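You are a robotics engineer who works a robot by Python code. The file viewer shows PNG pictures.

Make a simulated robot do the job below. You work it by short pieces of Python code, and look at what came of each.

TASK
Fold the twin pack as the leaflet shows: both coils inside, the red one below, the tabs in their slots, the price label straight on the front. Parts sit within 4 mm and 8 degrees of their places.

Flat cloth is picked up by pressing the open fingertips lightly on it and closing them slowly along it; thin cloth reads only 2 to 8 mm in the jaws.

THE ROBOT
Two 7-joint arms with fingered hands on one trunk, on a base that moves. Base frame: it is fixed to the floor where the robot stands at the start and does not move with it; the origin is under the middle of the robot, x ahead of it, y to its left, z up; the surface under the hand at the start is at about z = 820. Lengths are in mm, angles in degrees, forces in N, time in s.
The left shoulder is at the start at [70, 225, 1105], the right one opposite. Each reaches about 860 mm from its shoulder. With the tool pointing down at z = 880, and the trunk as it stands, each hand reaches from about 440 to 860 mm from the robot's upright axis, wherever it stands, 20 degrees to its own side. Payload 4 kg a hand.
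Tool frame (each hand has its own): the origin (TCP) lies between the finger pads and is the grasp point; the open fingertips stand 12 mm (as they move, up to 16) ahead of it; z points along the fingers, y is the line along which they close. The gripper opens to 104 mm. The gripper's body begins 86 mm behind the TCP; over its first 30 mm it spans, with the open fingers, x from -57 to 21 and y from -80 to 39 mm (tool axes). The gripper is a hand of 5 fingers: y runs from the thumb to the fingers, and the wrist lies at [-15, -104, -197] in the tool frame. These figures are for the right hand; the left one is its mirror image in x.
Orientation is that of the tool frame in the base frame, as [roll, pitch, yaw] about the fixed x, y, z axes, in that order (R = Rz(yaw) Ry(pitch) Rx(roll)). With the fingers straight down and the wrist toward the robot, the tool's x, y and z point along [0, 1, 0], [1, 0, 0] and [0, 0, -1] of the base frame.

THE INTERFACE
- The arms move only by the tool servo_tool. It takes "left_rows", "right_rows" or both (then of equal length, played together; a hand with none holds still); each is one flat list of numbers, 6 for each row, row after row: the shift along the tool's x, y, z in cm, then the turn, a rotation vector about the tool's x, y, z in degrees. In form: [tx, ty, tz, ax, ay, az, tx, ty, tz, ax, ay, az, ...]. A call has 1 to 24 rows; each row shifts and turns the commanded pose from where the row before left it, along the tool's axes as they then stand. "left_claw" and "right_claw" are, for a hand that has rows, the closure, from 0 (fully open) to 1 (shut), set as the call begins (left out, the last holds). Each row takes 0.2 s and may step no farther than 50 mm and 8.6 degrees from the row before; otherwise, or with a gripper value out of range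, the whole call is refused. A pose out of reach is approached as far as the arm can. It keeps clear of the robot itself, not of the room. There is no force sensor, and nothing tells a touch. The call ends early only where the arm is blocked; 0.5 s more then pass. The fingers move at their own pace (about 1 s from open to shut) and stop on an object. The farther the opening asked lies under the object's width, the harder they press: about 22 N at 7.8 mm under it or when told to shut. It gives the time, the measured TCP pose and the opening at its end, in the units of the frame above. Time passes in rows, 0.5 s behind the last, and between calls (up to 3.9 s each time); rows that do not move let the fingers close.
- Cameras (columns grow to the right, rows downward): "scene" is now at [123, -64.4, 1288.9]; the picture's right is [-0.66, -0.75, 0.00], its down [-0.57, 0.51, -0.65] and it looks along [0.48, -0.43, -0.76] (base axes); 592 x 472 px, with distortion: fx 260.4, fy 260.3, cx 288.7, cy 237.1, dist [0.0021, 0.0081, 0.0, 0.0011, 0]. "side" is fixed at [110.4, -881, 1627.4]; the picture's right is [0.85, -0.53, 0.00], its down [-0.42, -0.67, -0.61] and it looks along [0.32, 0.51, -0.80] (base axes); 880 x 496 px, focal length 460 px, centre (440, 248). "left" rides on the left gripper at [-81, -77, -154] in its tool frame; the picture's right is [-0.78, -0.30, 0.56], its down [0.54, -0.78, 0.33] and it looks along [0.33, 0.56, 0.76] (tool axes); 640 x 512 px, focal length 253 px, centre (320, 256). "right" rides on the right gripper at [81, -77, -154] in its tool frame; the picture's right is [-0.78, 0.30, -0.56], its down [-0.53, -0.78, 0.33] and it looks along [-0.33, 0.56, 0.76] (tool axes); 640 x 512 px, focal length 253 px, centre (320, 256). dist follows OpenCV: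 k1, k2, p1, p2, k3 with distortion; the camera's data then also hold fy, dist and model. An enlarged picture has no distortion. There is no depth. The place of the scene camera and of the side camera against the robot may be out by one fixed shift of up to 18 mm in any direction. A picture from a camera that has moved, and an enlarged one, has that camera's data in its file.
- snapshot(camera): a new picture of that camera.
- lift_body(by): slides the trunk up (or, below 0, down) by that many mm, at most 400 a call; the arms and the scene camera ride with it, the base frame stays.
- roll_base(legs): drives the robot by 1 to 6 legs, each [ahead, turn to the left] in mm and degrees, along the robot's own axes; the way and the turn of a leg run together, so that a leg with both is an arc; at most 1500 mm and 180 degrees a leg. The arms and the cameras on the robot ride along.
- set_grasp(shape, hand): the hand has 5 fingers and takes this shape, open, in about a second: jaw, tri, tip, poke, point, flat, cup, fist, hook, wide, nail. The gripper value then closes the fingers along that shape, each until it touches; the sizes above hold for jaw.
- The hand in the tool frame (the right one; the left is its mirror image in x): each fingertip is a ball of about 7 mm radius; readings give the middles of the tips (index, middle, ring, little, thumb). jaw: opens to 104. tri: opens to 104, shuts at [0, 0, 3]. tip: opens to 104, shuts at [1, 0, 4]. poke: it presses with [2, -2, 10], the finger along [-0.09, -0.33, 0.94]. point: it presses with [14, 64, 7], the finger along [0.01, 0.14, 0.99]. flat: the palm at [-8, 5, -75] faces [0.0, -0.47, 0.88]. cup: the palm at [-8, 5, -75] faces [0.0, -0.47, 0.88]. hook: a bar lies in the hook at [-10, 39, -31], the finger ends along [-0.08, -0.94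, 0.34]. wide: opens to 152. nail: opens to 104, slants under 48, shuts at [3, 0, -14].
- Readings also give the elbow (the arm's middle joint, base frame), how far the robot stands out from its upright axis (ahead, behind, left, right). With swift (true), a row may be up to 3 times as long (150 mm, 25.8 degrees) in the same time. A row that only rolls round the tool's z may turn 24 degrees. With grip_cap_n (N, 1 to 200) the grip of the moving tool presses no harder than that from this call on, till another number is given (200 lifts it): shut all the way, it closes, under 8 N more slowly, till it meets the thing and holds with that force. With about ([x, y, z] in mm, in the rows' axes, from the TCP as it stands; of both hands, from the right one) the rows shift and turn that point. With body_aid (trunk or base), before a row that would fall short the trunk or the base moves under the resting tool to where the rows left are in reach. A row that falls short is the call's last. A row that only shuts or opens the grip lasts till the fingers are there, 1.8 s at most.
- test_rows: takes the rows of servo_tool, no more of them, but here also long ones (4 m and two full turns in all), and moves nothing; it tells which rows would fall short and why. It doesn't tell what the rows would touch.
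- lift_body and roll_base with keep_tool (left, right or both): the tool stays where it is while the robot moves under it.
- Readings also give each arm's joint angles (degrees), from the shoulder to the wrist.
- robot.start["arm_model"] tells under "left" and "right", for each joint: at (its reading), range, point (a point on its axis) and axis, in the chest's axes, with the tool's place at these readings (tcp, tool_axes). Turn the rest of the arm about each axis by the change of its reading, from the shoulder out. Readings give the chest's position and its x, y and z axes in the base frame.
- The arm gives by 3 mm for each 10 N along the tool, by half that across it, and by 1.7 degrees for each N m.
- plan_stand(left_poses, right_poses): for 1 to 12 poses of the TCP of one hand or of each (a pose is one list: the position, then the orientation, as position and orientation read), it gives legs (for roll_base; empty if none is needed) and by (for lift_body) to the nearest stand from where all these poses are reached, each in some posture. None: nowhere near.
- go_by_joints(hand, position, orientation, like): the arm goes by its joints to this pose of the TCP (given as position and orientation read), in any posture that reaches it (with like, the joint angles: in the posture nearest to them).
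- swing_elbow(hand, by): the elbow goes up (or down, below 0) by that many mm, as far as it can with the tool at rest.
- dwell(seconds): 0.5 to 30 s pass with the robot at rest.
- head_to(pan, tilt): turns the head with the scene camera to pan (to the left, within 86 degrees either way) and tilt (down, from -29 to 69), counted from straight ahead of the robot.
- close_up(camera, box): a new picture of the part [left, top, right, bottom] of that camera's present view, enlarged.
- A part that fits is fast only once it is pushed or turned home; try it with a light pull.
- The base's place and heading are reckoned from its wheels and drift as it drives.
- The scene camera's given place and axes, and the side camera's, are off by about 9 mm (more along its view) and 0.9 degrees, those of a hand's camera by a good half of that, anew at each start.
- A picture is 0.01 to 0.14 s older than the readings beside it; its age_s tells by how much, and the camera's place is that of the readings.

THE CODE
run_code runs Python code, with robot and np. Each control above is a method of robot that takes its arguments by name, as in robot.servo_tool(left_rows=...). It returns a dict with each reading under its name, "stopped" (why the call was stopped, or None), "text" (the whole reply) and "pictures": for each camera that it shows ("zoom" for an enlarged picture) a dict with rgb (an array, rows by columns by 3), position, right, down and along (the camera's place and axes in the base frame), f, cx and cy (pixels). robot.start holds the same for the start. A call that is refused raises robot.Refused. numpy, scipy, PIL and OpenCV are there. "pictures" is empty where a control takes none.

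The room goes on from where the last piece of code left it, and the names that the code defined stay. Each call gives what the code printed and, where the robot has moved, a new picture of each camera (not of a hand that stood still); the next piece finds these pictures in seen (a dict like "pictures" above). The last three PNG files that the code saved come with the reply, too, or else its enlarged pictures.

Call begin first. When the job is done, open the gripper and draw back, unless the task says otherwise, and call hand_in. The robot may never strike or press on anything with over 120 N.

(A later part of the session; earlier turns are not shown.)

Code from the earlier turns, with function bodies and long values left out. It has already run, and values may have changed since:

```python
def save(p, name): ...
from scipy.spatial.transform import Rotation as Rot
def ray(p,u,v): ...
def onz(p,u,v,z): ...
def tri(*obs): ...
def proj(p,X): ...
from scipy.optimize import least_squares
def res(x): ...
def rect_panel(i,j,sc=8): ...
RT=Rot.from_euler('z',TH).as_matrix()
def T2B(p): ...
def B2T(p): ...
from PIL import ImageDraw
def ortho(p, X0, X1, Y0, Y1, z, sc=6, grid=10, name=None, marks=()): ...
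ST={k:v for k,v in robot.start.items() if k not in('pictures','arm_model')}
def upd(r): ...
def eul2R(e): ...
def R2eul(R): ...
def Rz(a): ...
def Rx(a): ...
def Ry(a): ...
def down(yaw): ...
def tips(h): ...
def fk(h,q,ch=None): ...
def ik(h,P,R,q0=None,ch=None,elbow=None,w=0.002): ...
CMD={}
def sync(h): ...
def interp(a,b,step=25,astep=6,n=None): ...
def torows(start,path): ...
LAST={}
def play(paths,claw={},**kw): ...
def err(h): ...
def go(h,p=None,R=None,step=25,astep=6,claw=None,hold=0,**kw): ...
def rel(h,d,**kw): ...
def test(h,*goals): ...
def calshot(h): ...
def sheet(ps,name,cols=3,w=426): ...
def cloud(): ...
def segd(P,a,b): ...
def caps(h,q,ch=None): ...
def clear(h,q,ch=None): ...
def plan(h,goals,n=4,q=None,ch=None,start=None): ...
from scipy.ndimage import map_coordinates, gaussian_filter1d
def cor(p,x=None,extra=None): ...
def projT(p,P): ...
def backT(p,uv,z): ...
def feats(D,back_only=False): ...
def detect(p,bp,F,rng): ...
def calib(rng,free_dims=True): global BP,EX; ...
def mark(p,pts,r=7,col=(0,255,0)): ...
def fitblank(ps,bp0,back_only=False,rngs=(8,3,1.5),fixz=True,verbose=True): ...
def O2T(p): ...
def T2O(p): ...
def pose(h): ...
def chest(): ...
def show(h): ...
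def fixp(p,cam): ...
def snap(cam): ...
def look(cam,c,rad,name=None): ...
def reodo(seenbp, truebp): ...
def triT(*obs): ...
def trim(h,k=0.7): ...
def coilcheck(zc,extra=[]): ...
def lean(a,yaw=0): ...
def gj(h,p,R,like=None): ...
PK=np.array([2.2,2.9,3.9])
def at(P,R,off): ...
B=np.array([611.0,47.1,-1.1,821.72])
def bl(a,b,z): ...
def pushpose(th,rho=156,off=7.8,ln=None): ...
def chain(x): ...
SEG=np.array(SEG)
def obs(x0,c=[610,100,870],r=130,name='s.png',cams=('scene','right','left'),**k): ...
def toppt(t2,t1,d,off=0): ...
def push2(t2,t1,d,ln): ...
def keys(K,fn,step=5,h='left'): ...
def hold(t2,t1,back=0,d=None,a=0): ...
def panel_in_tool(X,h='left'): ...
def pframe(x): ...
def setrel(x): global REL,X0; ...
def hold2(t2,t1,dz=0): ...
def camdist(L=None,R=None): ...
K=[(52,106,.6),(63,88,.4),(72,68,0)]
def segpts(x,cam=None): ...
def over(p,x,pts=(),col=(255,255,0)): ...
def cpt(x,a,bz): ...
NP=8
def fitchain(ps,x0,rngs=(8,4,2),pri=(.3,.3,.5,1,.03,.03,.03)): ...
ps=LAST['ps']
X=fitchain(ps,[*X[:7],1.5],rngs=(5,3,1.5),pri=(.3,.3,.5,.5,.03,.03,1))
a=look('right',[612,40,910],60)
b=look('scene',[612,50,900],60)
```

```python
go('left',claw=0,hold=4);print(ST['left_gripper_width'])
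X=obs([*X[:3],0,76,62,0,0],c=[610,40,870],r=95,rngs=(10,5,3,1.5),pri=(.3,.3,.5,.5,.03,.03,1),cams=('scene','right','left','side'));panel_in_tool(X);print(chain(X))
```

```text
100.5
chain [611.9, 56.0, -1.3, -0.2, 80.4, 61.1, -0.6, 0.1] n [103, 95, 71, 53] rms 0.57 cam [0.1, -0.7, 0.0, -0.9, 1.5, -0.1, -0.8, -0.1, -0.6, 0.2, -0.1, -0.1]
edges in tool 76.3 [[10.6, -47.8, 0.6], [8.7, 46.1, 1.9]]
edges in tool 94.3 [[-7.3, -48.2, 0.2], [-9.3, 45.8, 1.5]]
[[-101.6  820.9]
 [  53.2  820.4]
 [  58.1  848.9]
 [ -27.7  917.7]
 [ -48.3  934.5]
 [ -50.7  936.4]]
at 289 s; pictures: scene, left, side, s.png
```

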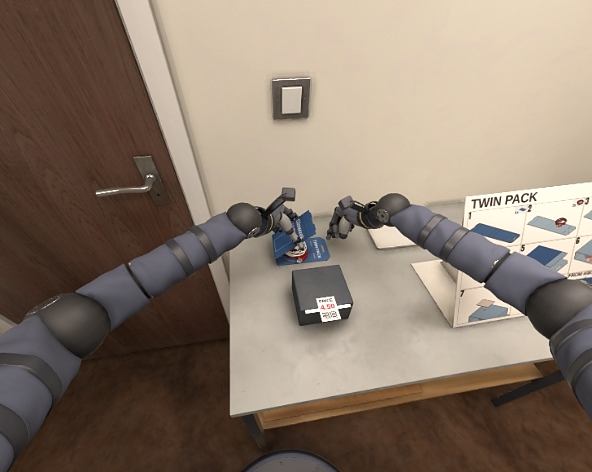

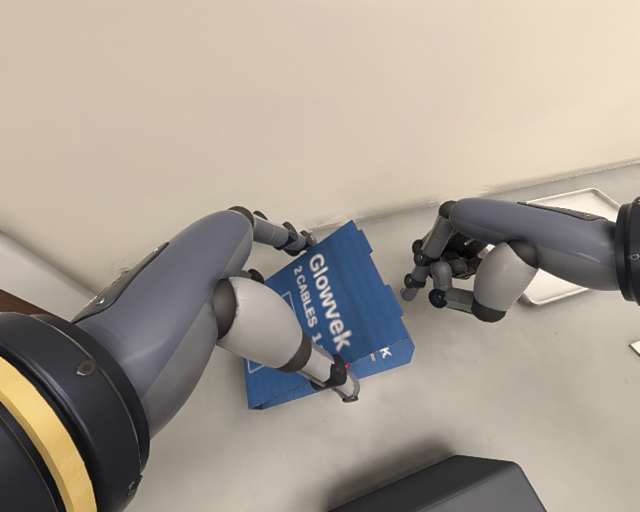

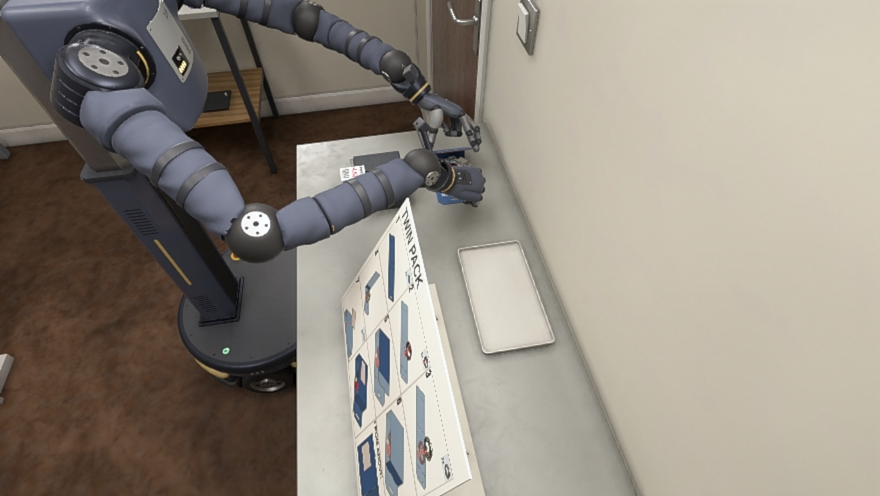

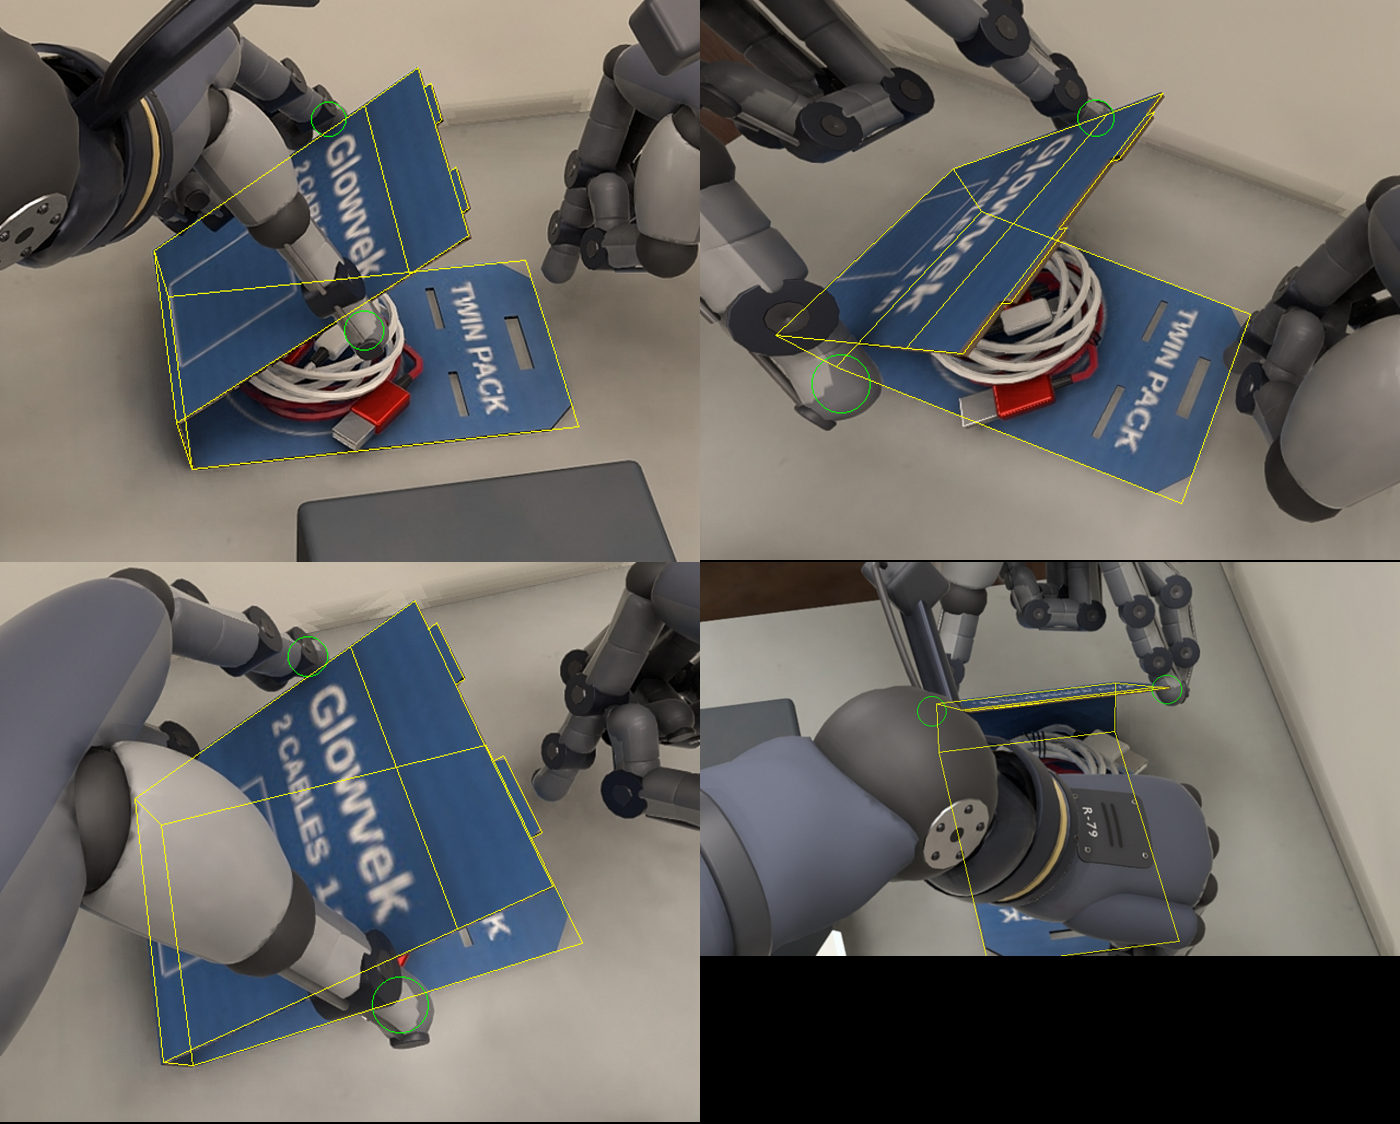

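```python
print(ST['left_fingertips'],ST['left_gripper_width'],err('left'))
t=tips('left')[0]
sheet([mark(look(c,t,35),tips('left')[[0,1]]) for c in('left','right','side','scene')],'s.png',2,640)
```

```text
[[-7.9, 53.9, 4.0], [8.4, 59.3, 4.1], [25.5, -6.9, -56.8], [37.1, -8.1, -62.0], [-0.6, -59.5, 0.4]] 100.5 (array([-0.5, -1. ,  1.2]), array([-0.2,  0. ,  0. ]))
at 289 s; pictures: s.png
```

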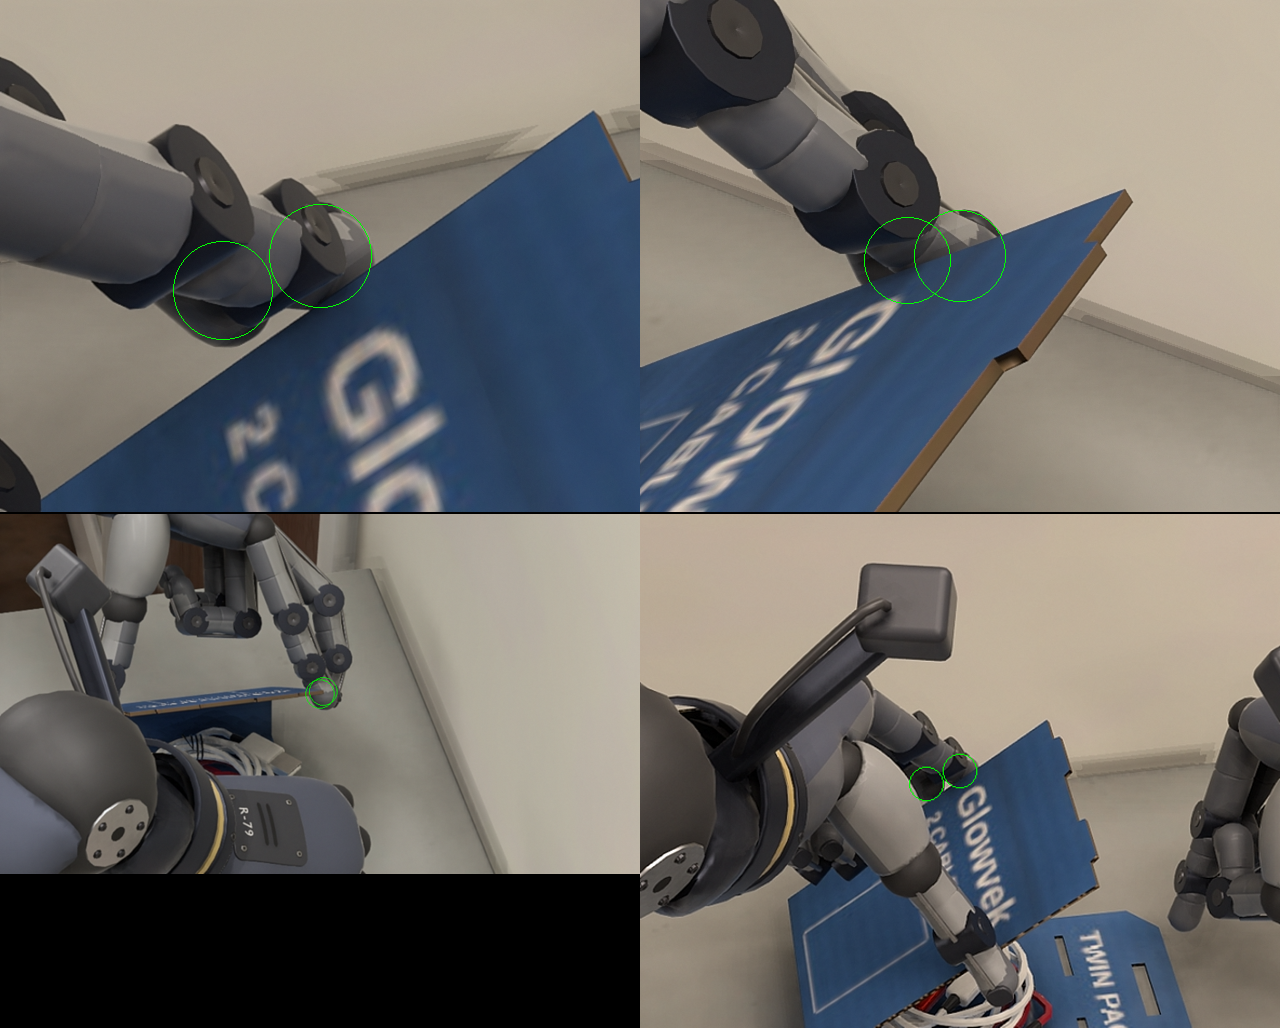

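```python
def handfor(x,d=86,zoff=1.6):
    o,R=pframe(x);Rt=Rz(x[2])@lean(180-x[3]-x[4]-x[5]);return at(o+R@[0,d,0],Rt,np.array([0,0,zoff]))
p,R=handfor(X);print(p-pose('left')[0],np.degrees(Rot.from_matrix(R@pose('left')[1].T).as_rotvec()))
go('left',p+[0.8,0.6,-0.6],R,step=1,astep=.5,hold=1);print(ST['left_fingertips'],err('left'))
go('left',claw=0.3,hold=8,grip_cap_n=7);print(ST['left_gripper_width'],ST['left_fingertips'],err('left'))
X=obs(X,c=[610,40,870],r=95,rngs=(5,3,1.5),pri=(.3,.3,.5,.5,.03,.03,1),cams=('scene','right','left','side'));panel_in_tool(X);print(chain(X))
```

```text
[-0.9  0.4  0.4] [-1.2  0.  -1.4]
[[-7.9, 53.9, 4.0], [8.4, 59.3, 4.1], [25.5, -6.9, -56.8], [37.1, -8.1, -62.0], [-0.6, -59.5, 0.4]] (array([-0.6,  2.2,  1.2]), array([-0.1,  0.2,  0.3]))
72.6 [[-8.2, 44.1, 4.1], [8.1, 44.0, 3.6], [25.0, -7.0, -54.8], [36.1, -8.3, -61.6], [-0.1, -43.3, 2.9]] (array([-0.7,  2. ,  1. ]), array([-0.1,  0.2,  0.3]))
chain [610.2, 51.9, 1.2, -1.5, 81.0, 62.7, -0.1, -1.4] n [39, 63, 19, 37] rms 0.91 cam [-0.4, -0.7, -0.3, -0.2, -0.8, -1.4, 0.6, 0.5, -0.1, -0.0, 0.1, 0.2]
edges in tool 76.3 [[4.7, -46.7, 9.4], [8.6, 47.2, 8.7]]
edges in tool 94.3 [[-13.3, -45.9, 9.7], [-9.4, 48.0, 8.9]]
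[[-101.6  820.9]
 [  53.1  816.7]
 [  58.4  845.2]
 [ -28.4  912.8]
 [ -49.3  929.1]
 [ -51.7  931. ]]
at 293 s; pictures: scene, left, side, s.png
```

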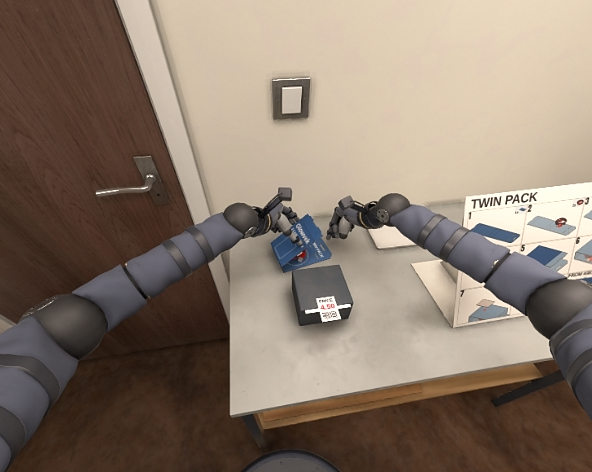

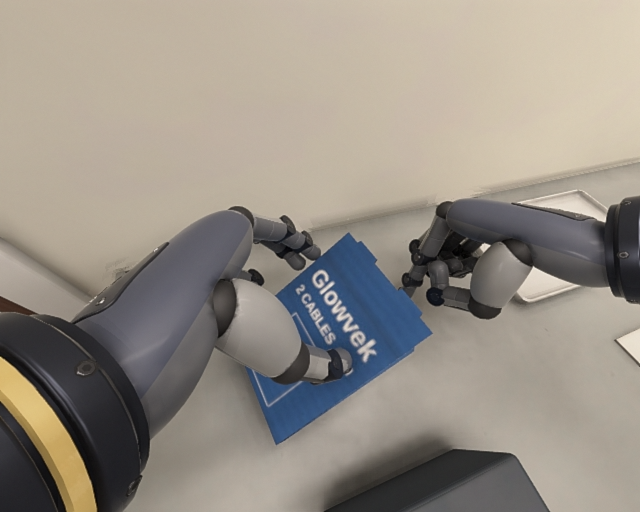

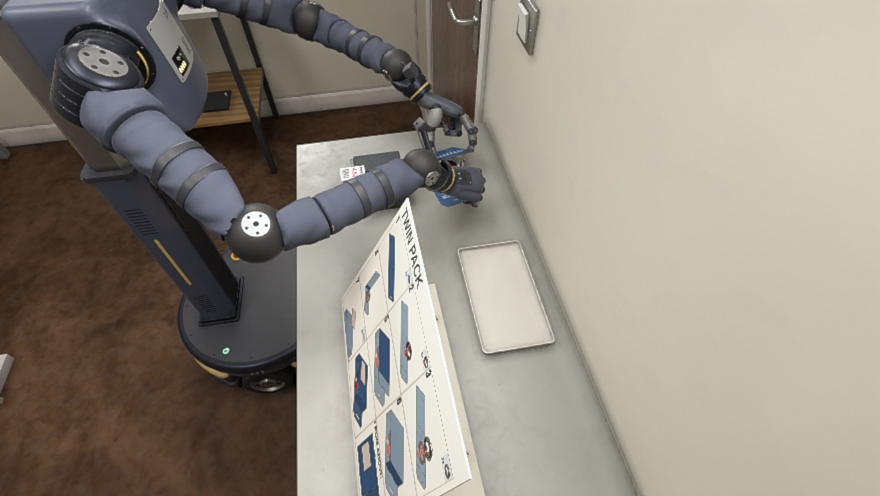

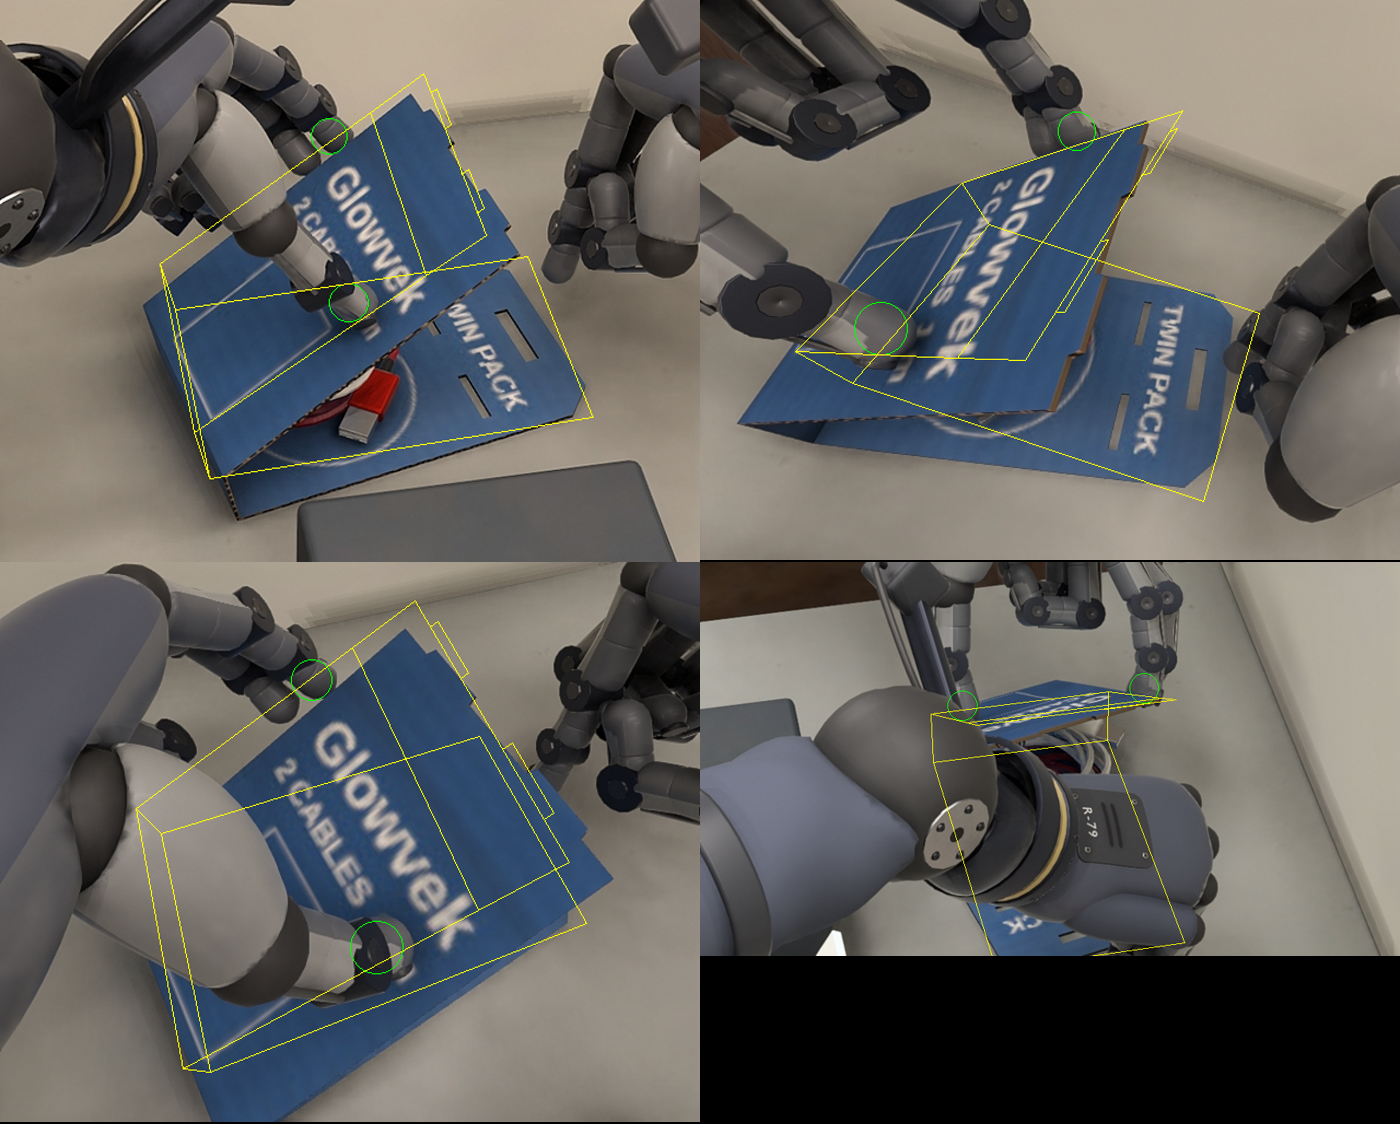

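```python
n=-CMD['left'][1][:,2]
rel('left',n*30,step=2.5);rel('left',[0,50,50],step=10)
go('right',[590,-75,900],lean(-15),step=10);go('right',[500,-115,935],lean(-5),step=12);go('right',[480,-120,930],lean(0),step=10,hold=1)
ps=[look(c,[605,50,860],110) for c in('scene','right','left','side')]
X=fitchain(ps,[598,58,11,0,80,62,0,0],rngs=(14,8,5,3,1.5),pri=(.1,.1,.1,1,.03,.03,1))
sheet([over(p,X) for p in ps],'s.png',2,700);print(ST['left_fingertips'])
```

```text
chain [596.0, 53.4, 12.0, -0.0, 79.6, 66.4, -0.4, 0.1] n [120, 124, 92, 114] rms 0.59 cam [0.1, -0.3, -0.6, -1.2, -0.2, -1.4, -1.2, 1.4, -1.8, 0.4, -0.2, -0.0]
[[-8.2, 44.1, 4.1], [8.1, 44.0, 3.6], [25.0, -7.0, -54.8], [36.1, -8.3, -61.6], [-0.1, -43.3, 2.9]]
at 303 s; pictures: scene, right, left, side, s.png
```

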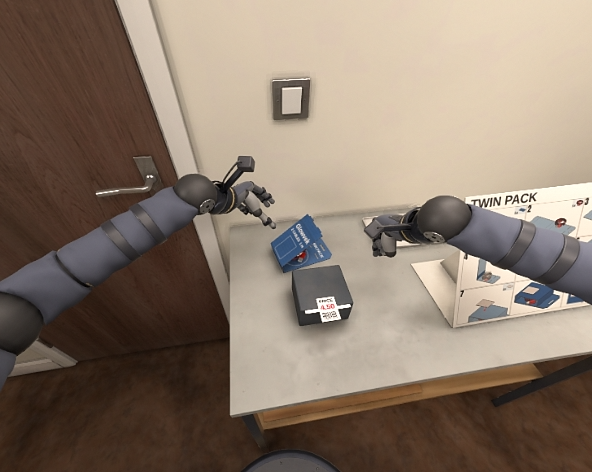

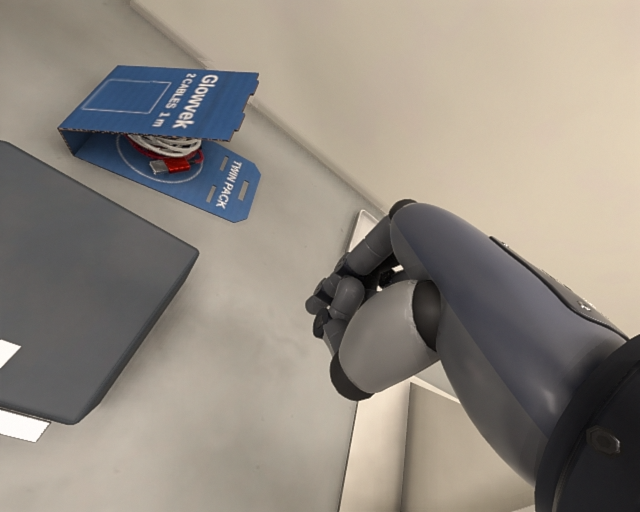

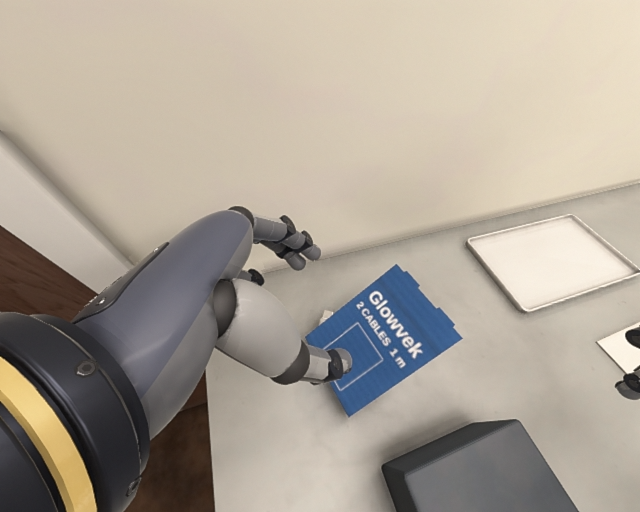

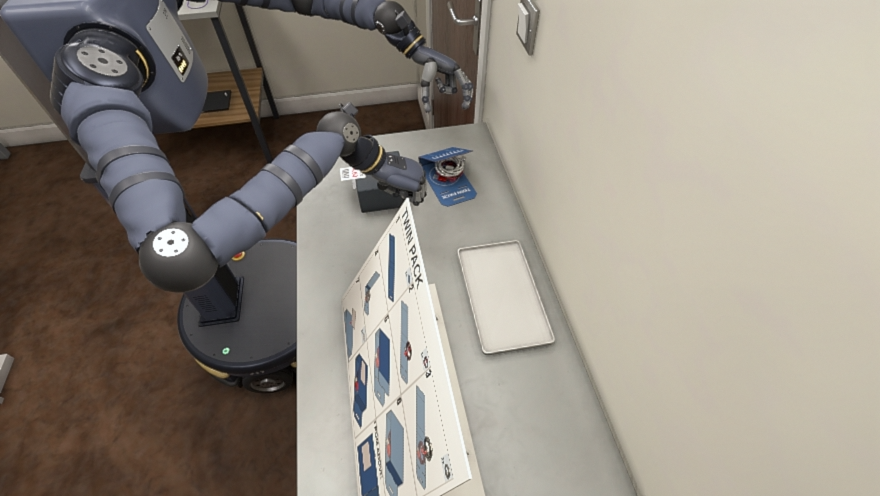

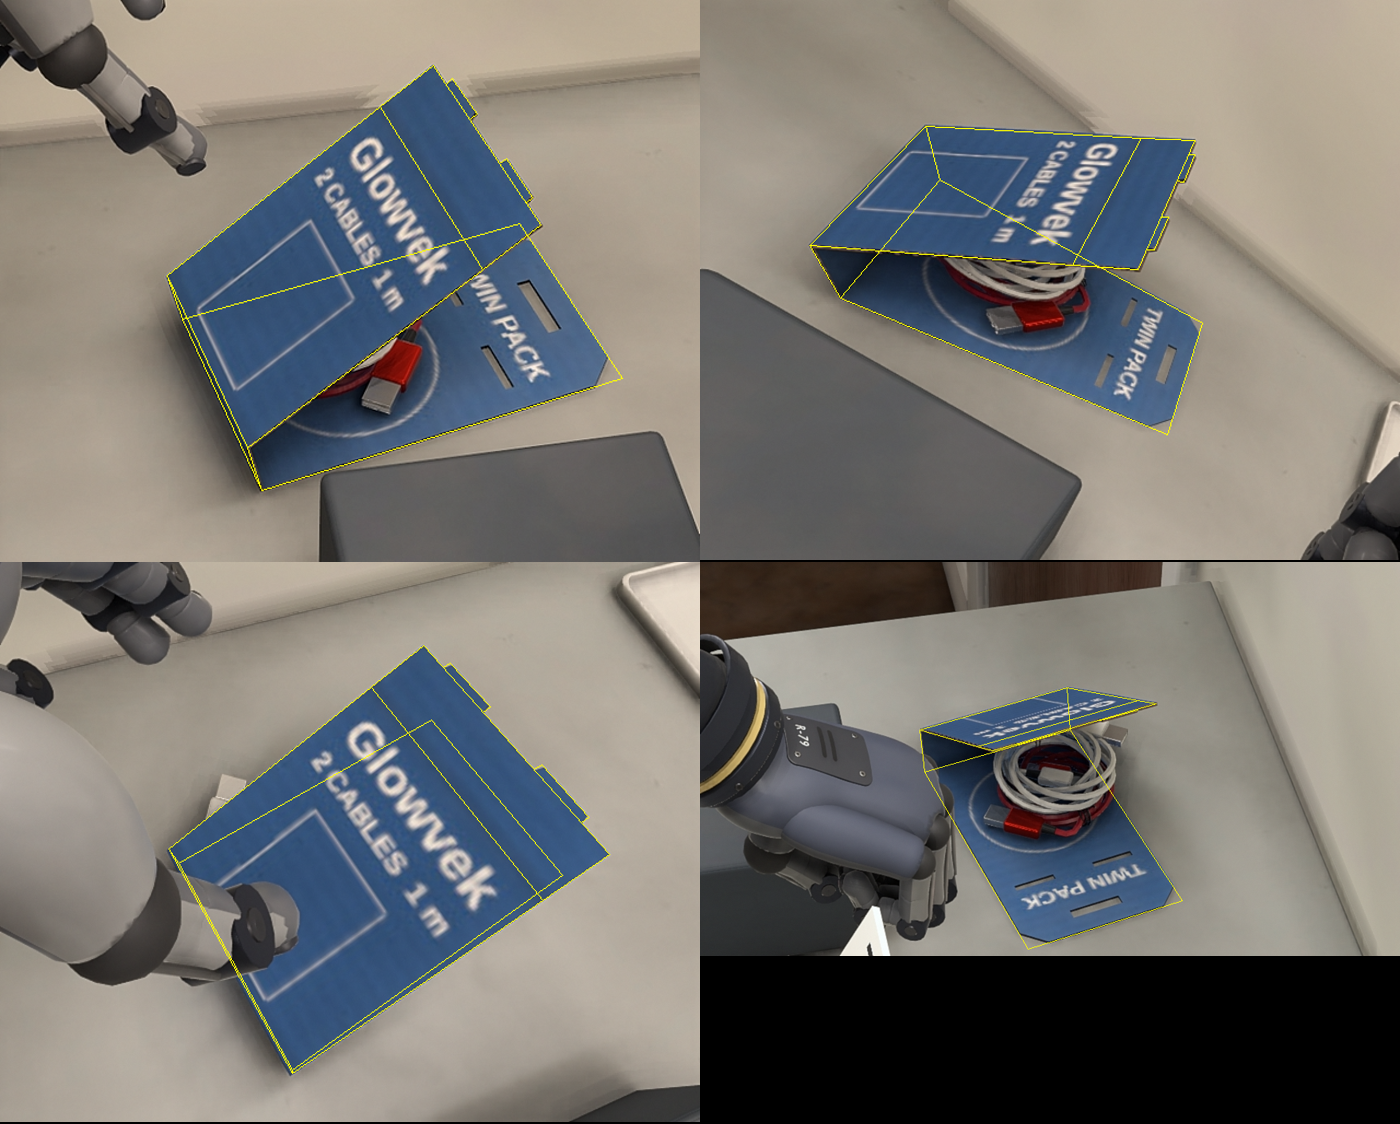

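```python
B[:3]=X[:3]
go('left',[600,200,1000],lean(20),step=15)
W=[([600,-130,930],lean(-5))];plan('right',W);go('right',*W[0],step=12,hold=1)
pr=look('right',[612,50,835],60);psd=look('side',[612,50,835],70);psc=look('scene',[612,50,835],70)
save(pr,'o1.png');save(psd,'o2.png')
sheet([ortho(cor(p),550,690,-10,120,z,sc=4.5) for p in(pr,psd) for z in(831.7,843.5)],'s.png',2,585)
```

```text
[ 61.  50. -61.  87.  55. -61.  35.] e 0.0 elb [ 218. -301. 1106.] {'leaflet': (36, 'fore'), 'disp': (122, 'palm'), 'table': (158, 'palm'), 'wall': (125, 'palm'), 'stand': (193, 'palm')}
at 307 s; pictures: scene, right, left, side, o1.png, o2.png, s.png
```

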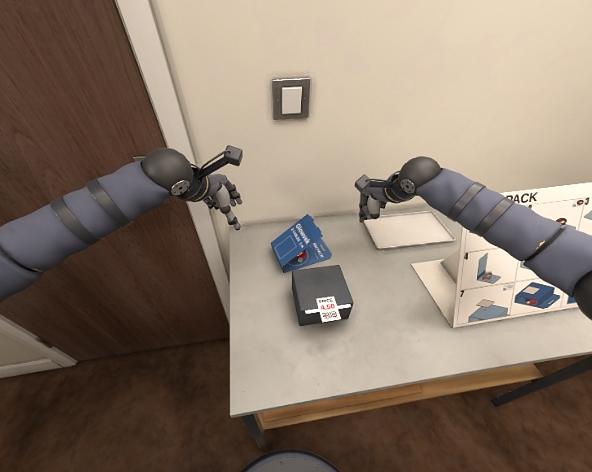

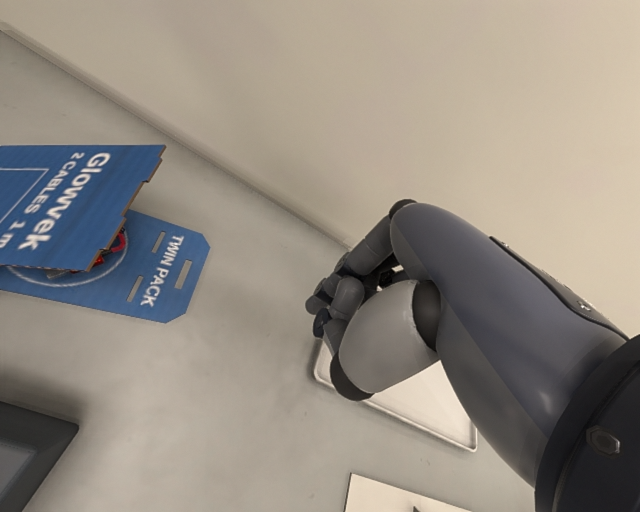

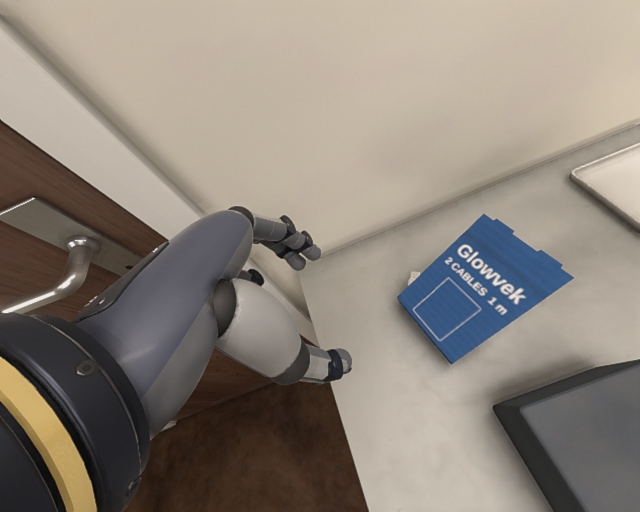

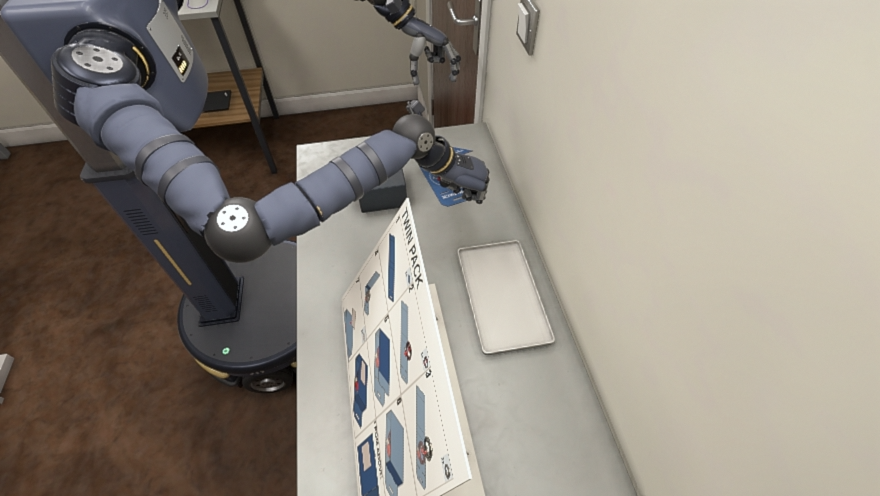

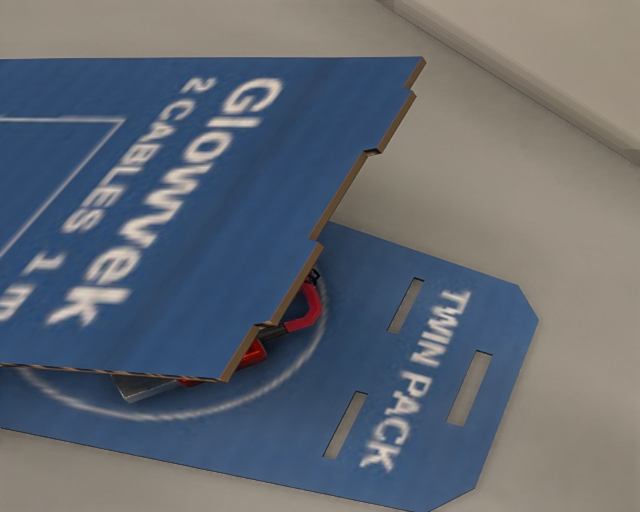

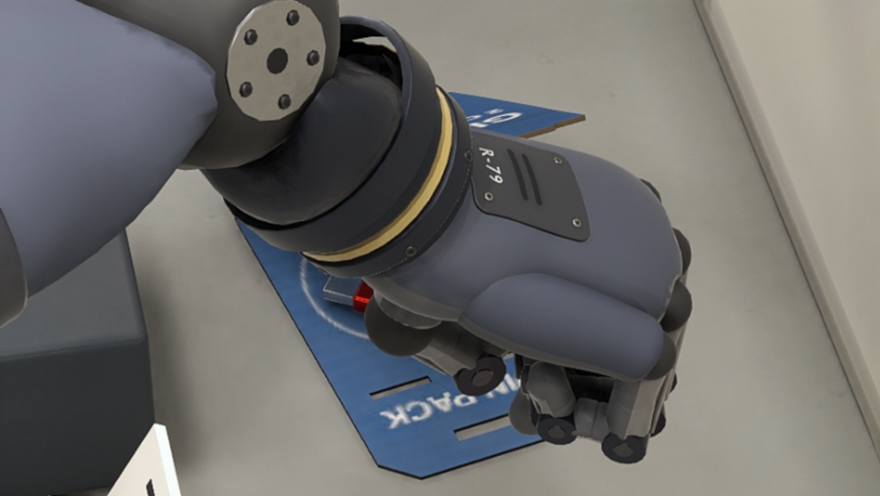

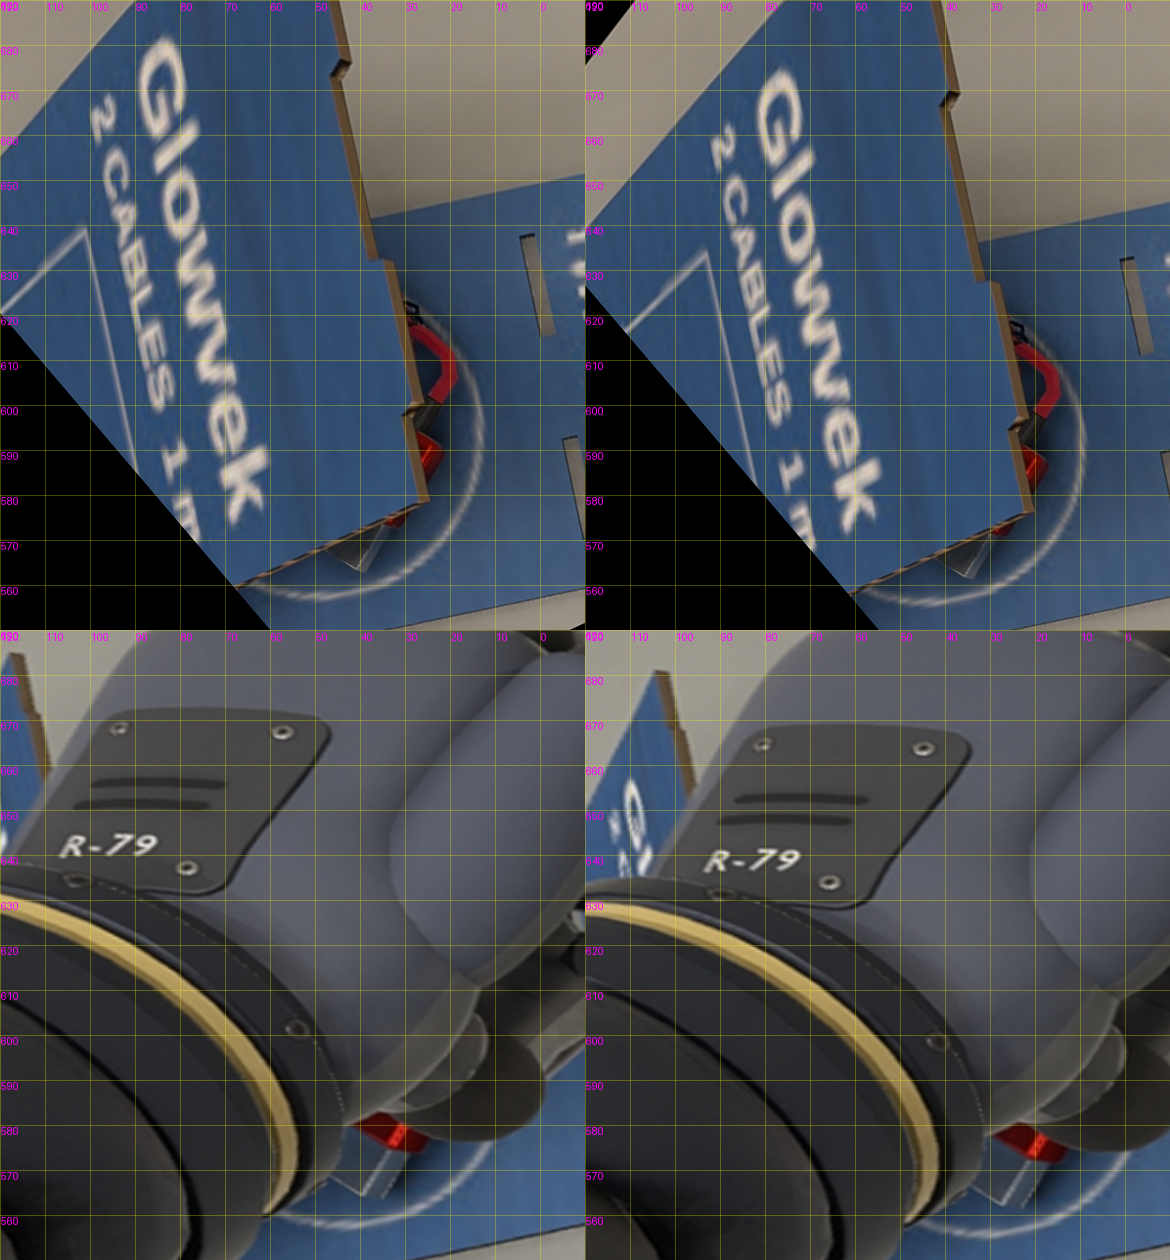

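```python
W=[([500,-125,935],lean(-5)),([460,-125,900],lean(-8))];plan('right',W)
for w in W: go('right',*w,step=12,hold=1)
print(clear('right',ST['right_joint angles']))
pr=look('right',[612,50,835],55);psd=look('side',[612,50,835],60)
save(pr,'o1.png');save(psd,'o2.png')
sheet([ortho(cor(p),550,690,-10,120,z,sc=4.5) for p in(pr,psd) for z in(831.7,843.5)],'s.png',2,585)
```

```text
[ 54.  64. -60. 111.  52. -62.  49.] e 0.0 elb [ 151. -348. 1123.] {'leaflet': (46, 'fore'), 'disp': (129, 'palm'), 'table': (160, 'palm'), 'wall': (150, 'palm'), 'stand': (191, 'palm')}
[ 47.  70. -61. 117.  48. -54.  54.] e 0.0 elb [ 116. -362. 1127.] {'leaflet': (65, 'wrist'), 'disp': (106, 'palm'), 'table': (127, 'palm'), 'wall': (235, 'palm'), 'stand': (160, 'palm')}
{'leaflet': (66, 'wrist'), 'disp': (106, 'palm'), 'table': (128, 'palm'), 'wall': (266, 'palm'), 'stand': (161, 'palm')}
at 311 s; pictures: scene, right, side, o1.png, o2.png, s.png
```

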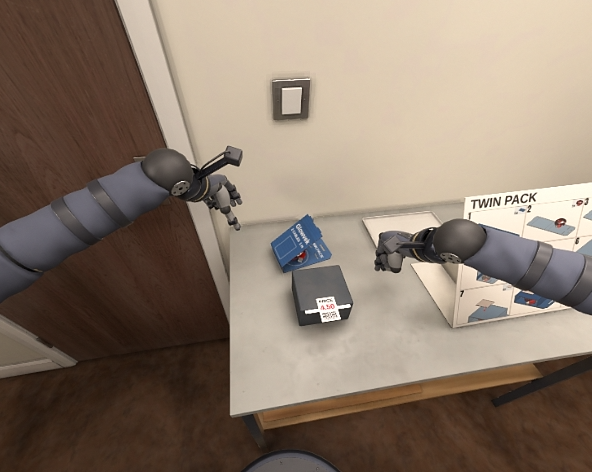

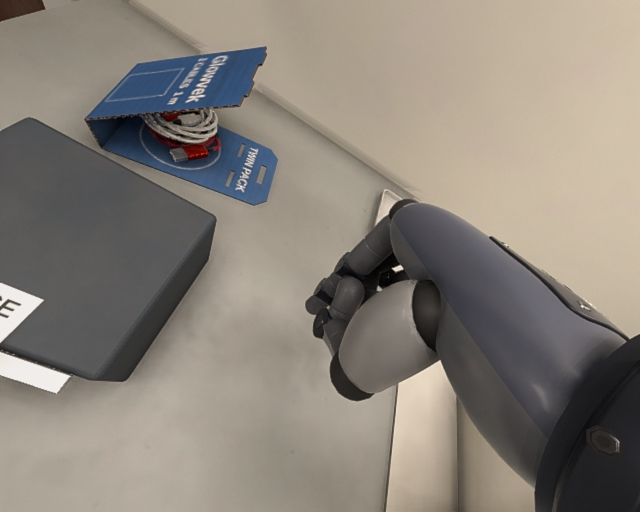

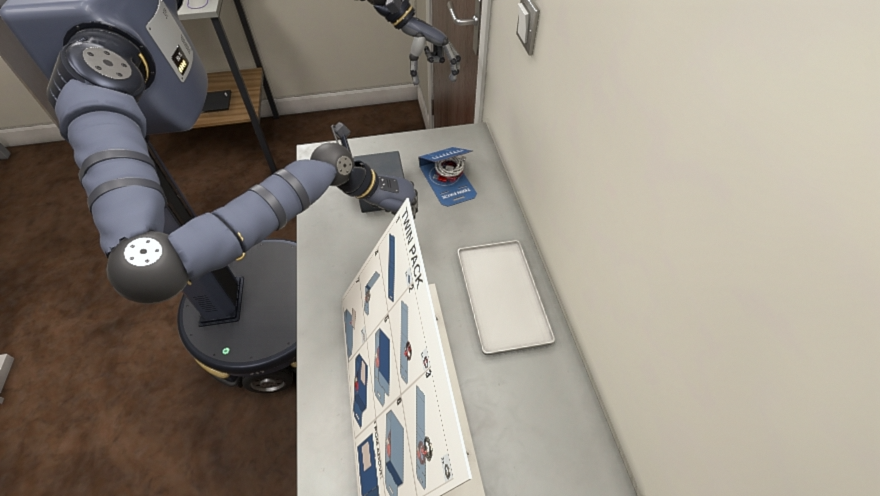

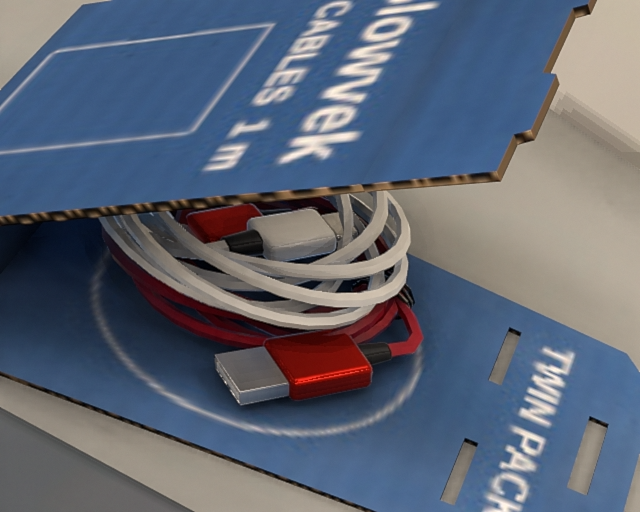

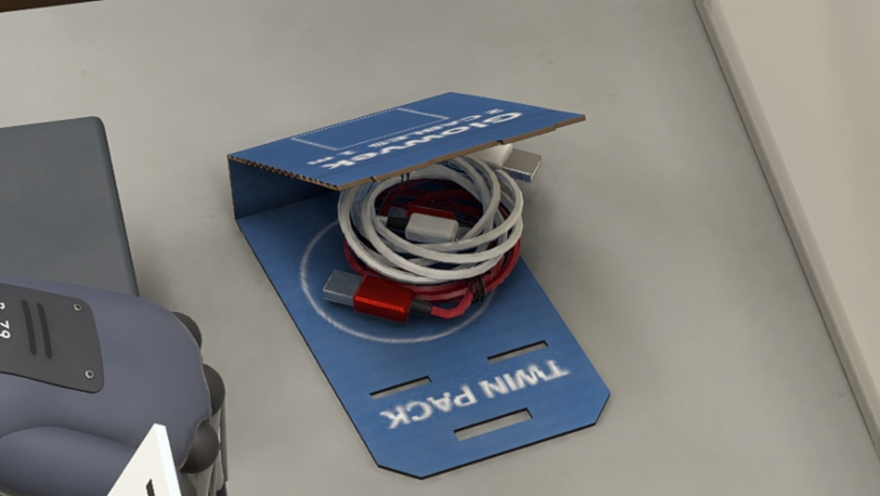

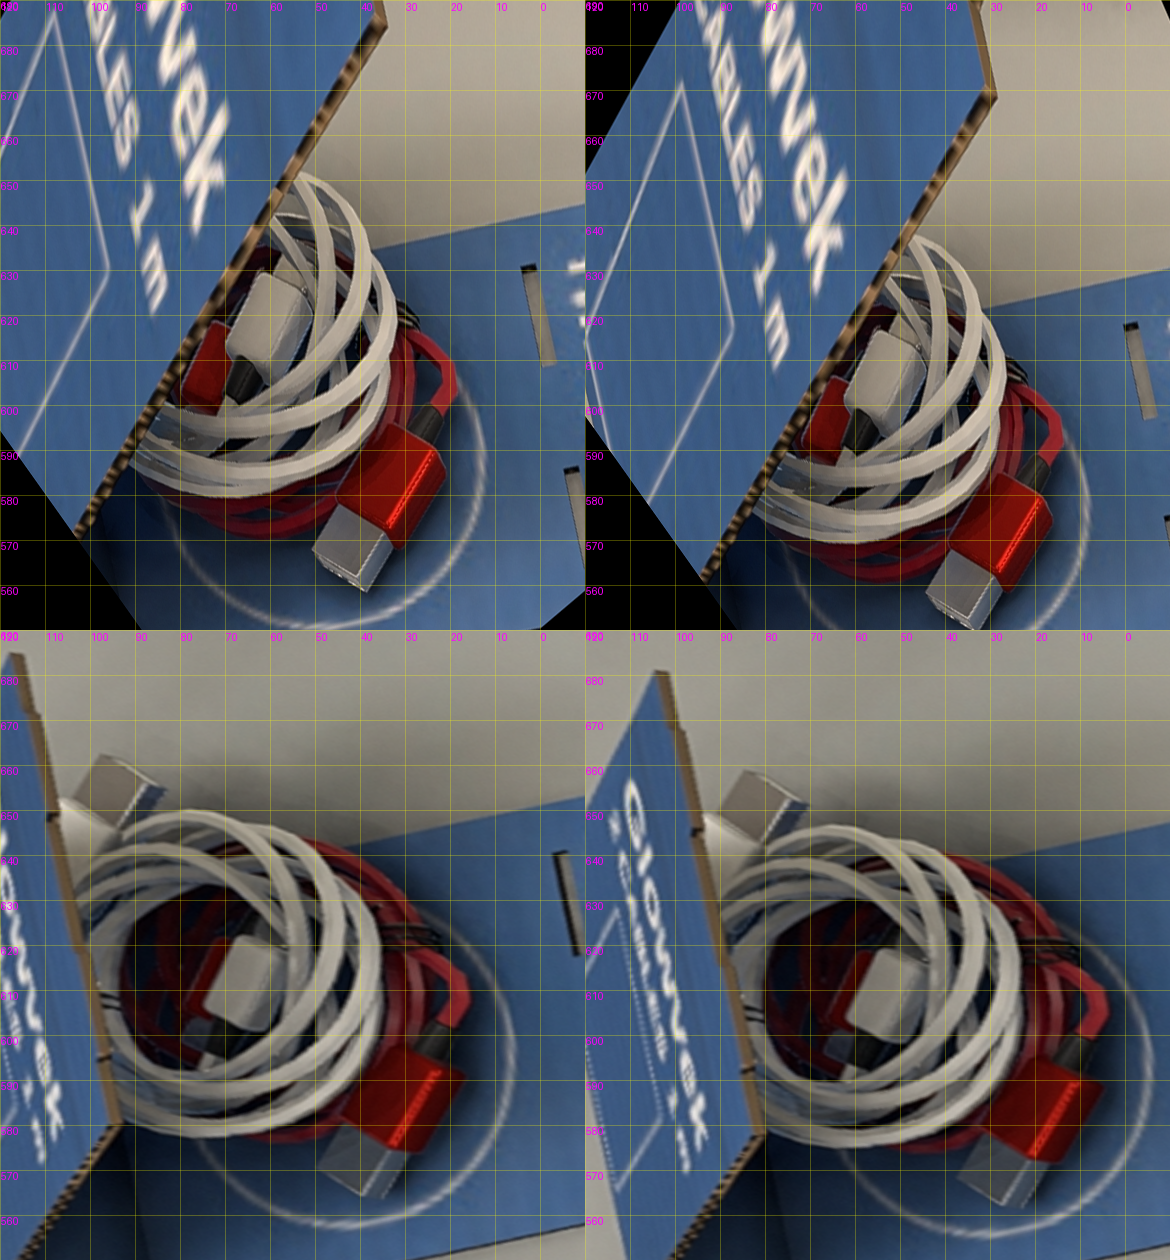

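```python
b=fitblank([look('side',bl(0,-40,822),70)],[596,53.4,12,821.72],back_only=True,rngs=(3,1.5));B[:3]=b[:3]
Rr=Rz(10)@lean(-18)
W=[([520,-115,935],lean(-8)),at(bl(8,-92,885),Rr,PK),at(bl(9,-87.5,838),Rr,PK)]
plan('right',W)
for w in W: go('right',*w,step=10,astep=3,hold=1)
print(clear('right',ST['right_joint angles']),err('right')[0],tips('right')[0],bl(9,-87.5,838))
ps=[look(c,bl(0,-80,830),45) for c in('scene','right')]
sheet([mark(p,[tips('right')[0]]) for p in ps],'s.png',2,600)
```

```text
blank [596.57, 53.7, 11.98, 821.72] n [87] rms 0.16
[ 55.  61. -60. 106.  54. -60.  47.] e 0.0 elb [ 164. -339. 1118.] {'leaflet': (65, 'wrist'), 'disp': (110, 'palm'), 'table': (136, 'palm'), 'wall': (206, 'palm'), 'stand': (169, 'palm')}
[ 58.  39. -60.  74.  69. -50.  22.] e 0.0 elb [ 247. -256. 1077.] {'leaflet': (42, 'fore'), 'disp': (110, 'wrist'), 'table': (108, 'palm'), 'wall': (97, 'palm'), 'stand': (195, 'palm')}
[ 54.  37. -61.  70.  68. -45.  19.] e 0.0 elb [ 246. -244. 1059.] {'leaflet': (41, 'fore'), 'disp': (75, 'wrist'), 'table': (61, 'palm'), 'wall': (96, 'palm'), 'stand': (180, 'wrist')}
{'leaflet': (41, 'fore'), 'disp': (75, 'wrist'), 'table': (62, 'palm'), 'wall': (97, 'palm'), 'stand': (179, 'fore')} [-0.2  0.3 -0.3] [619.9 -30.9 839.2] [623.5 -30.  838. ]
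at 318 s; pictures: scene, right, side, s.png
```

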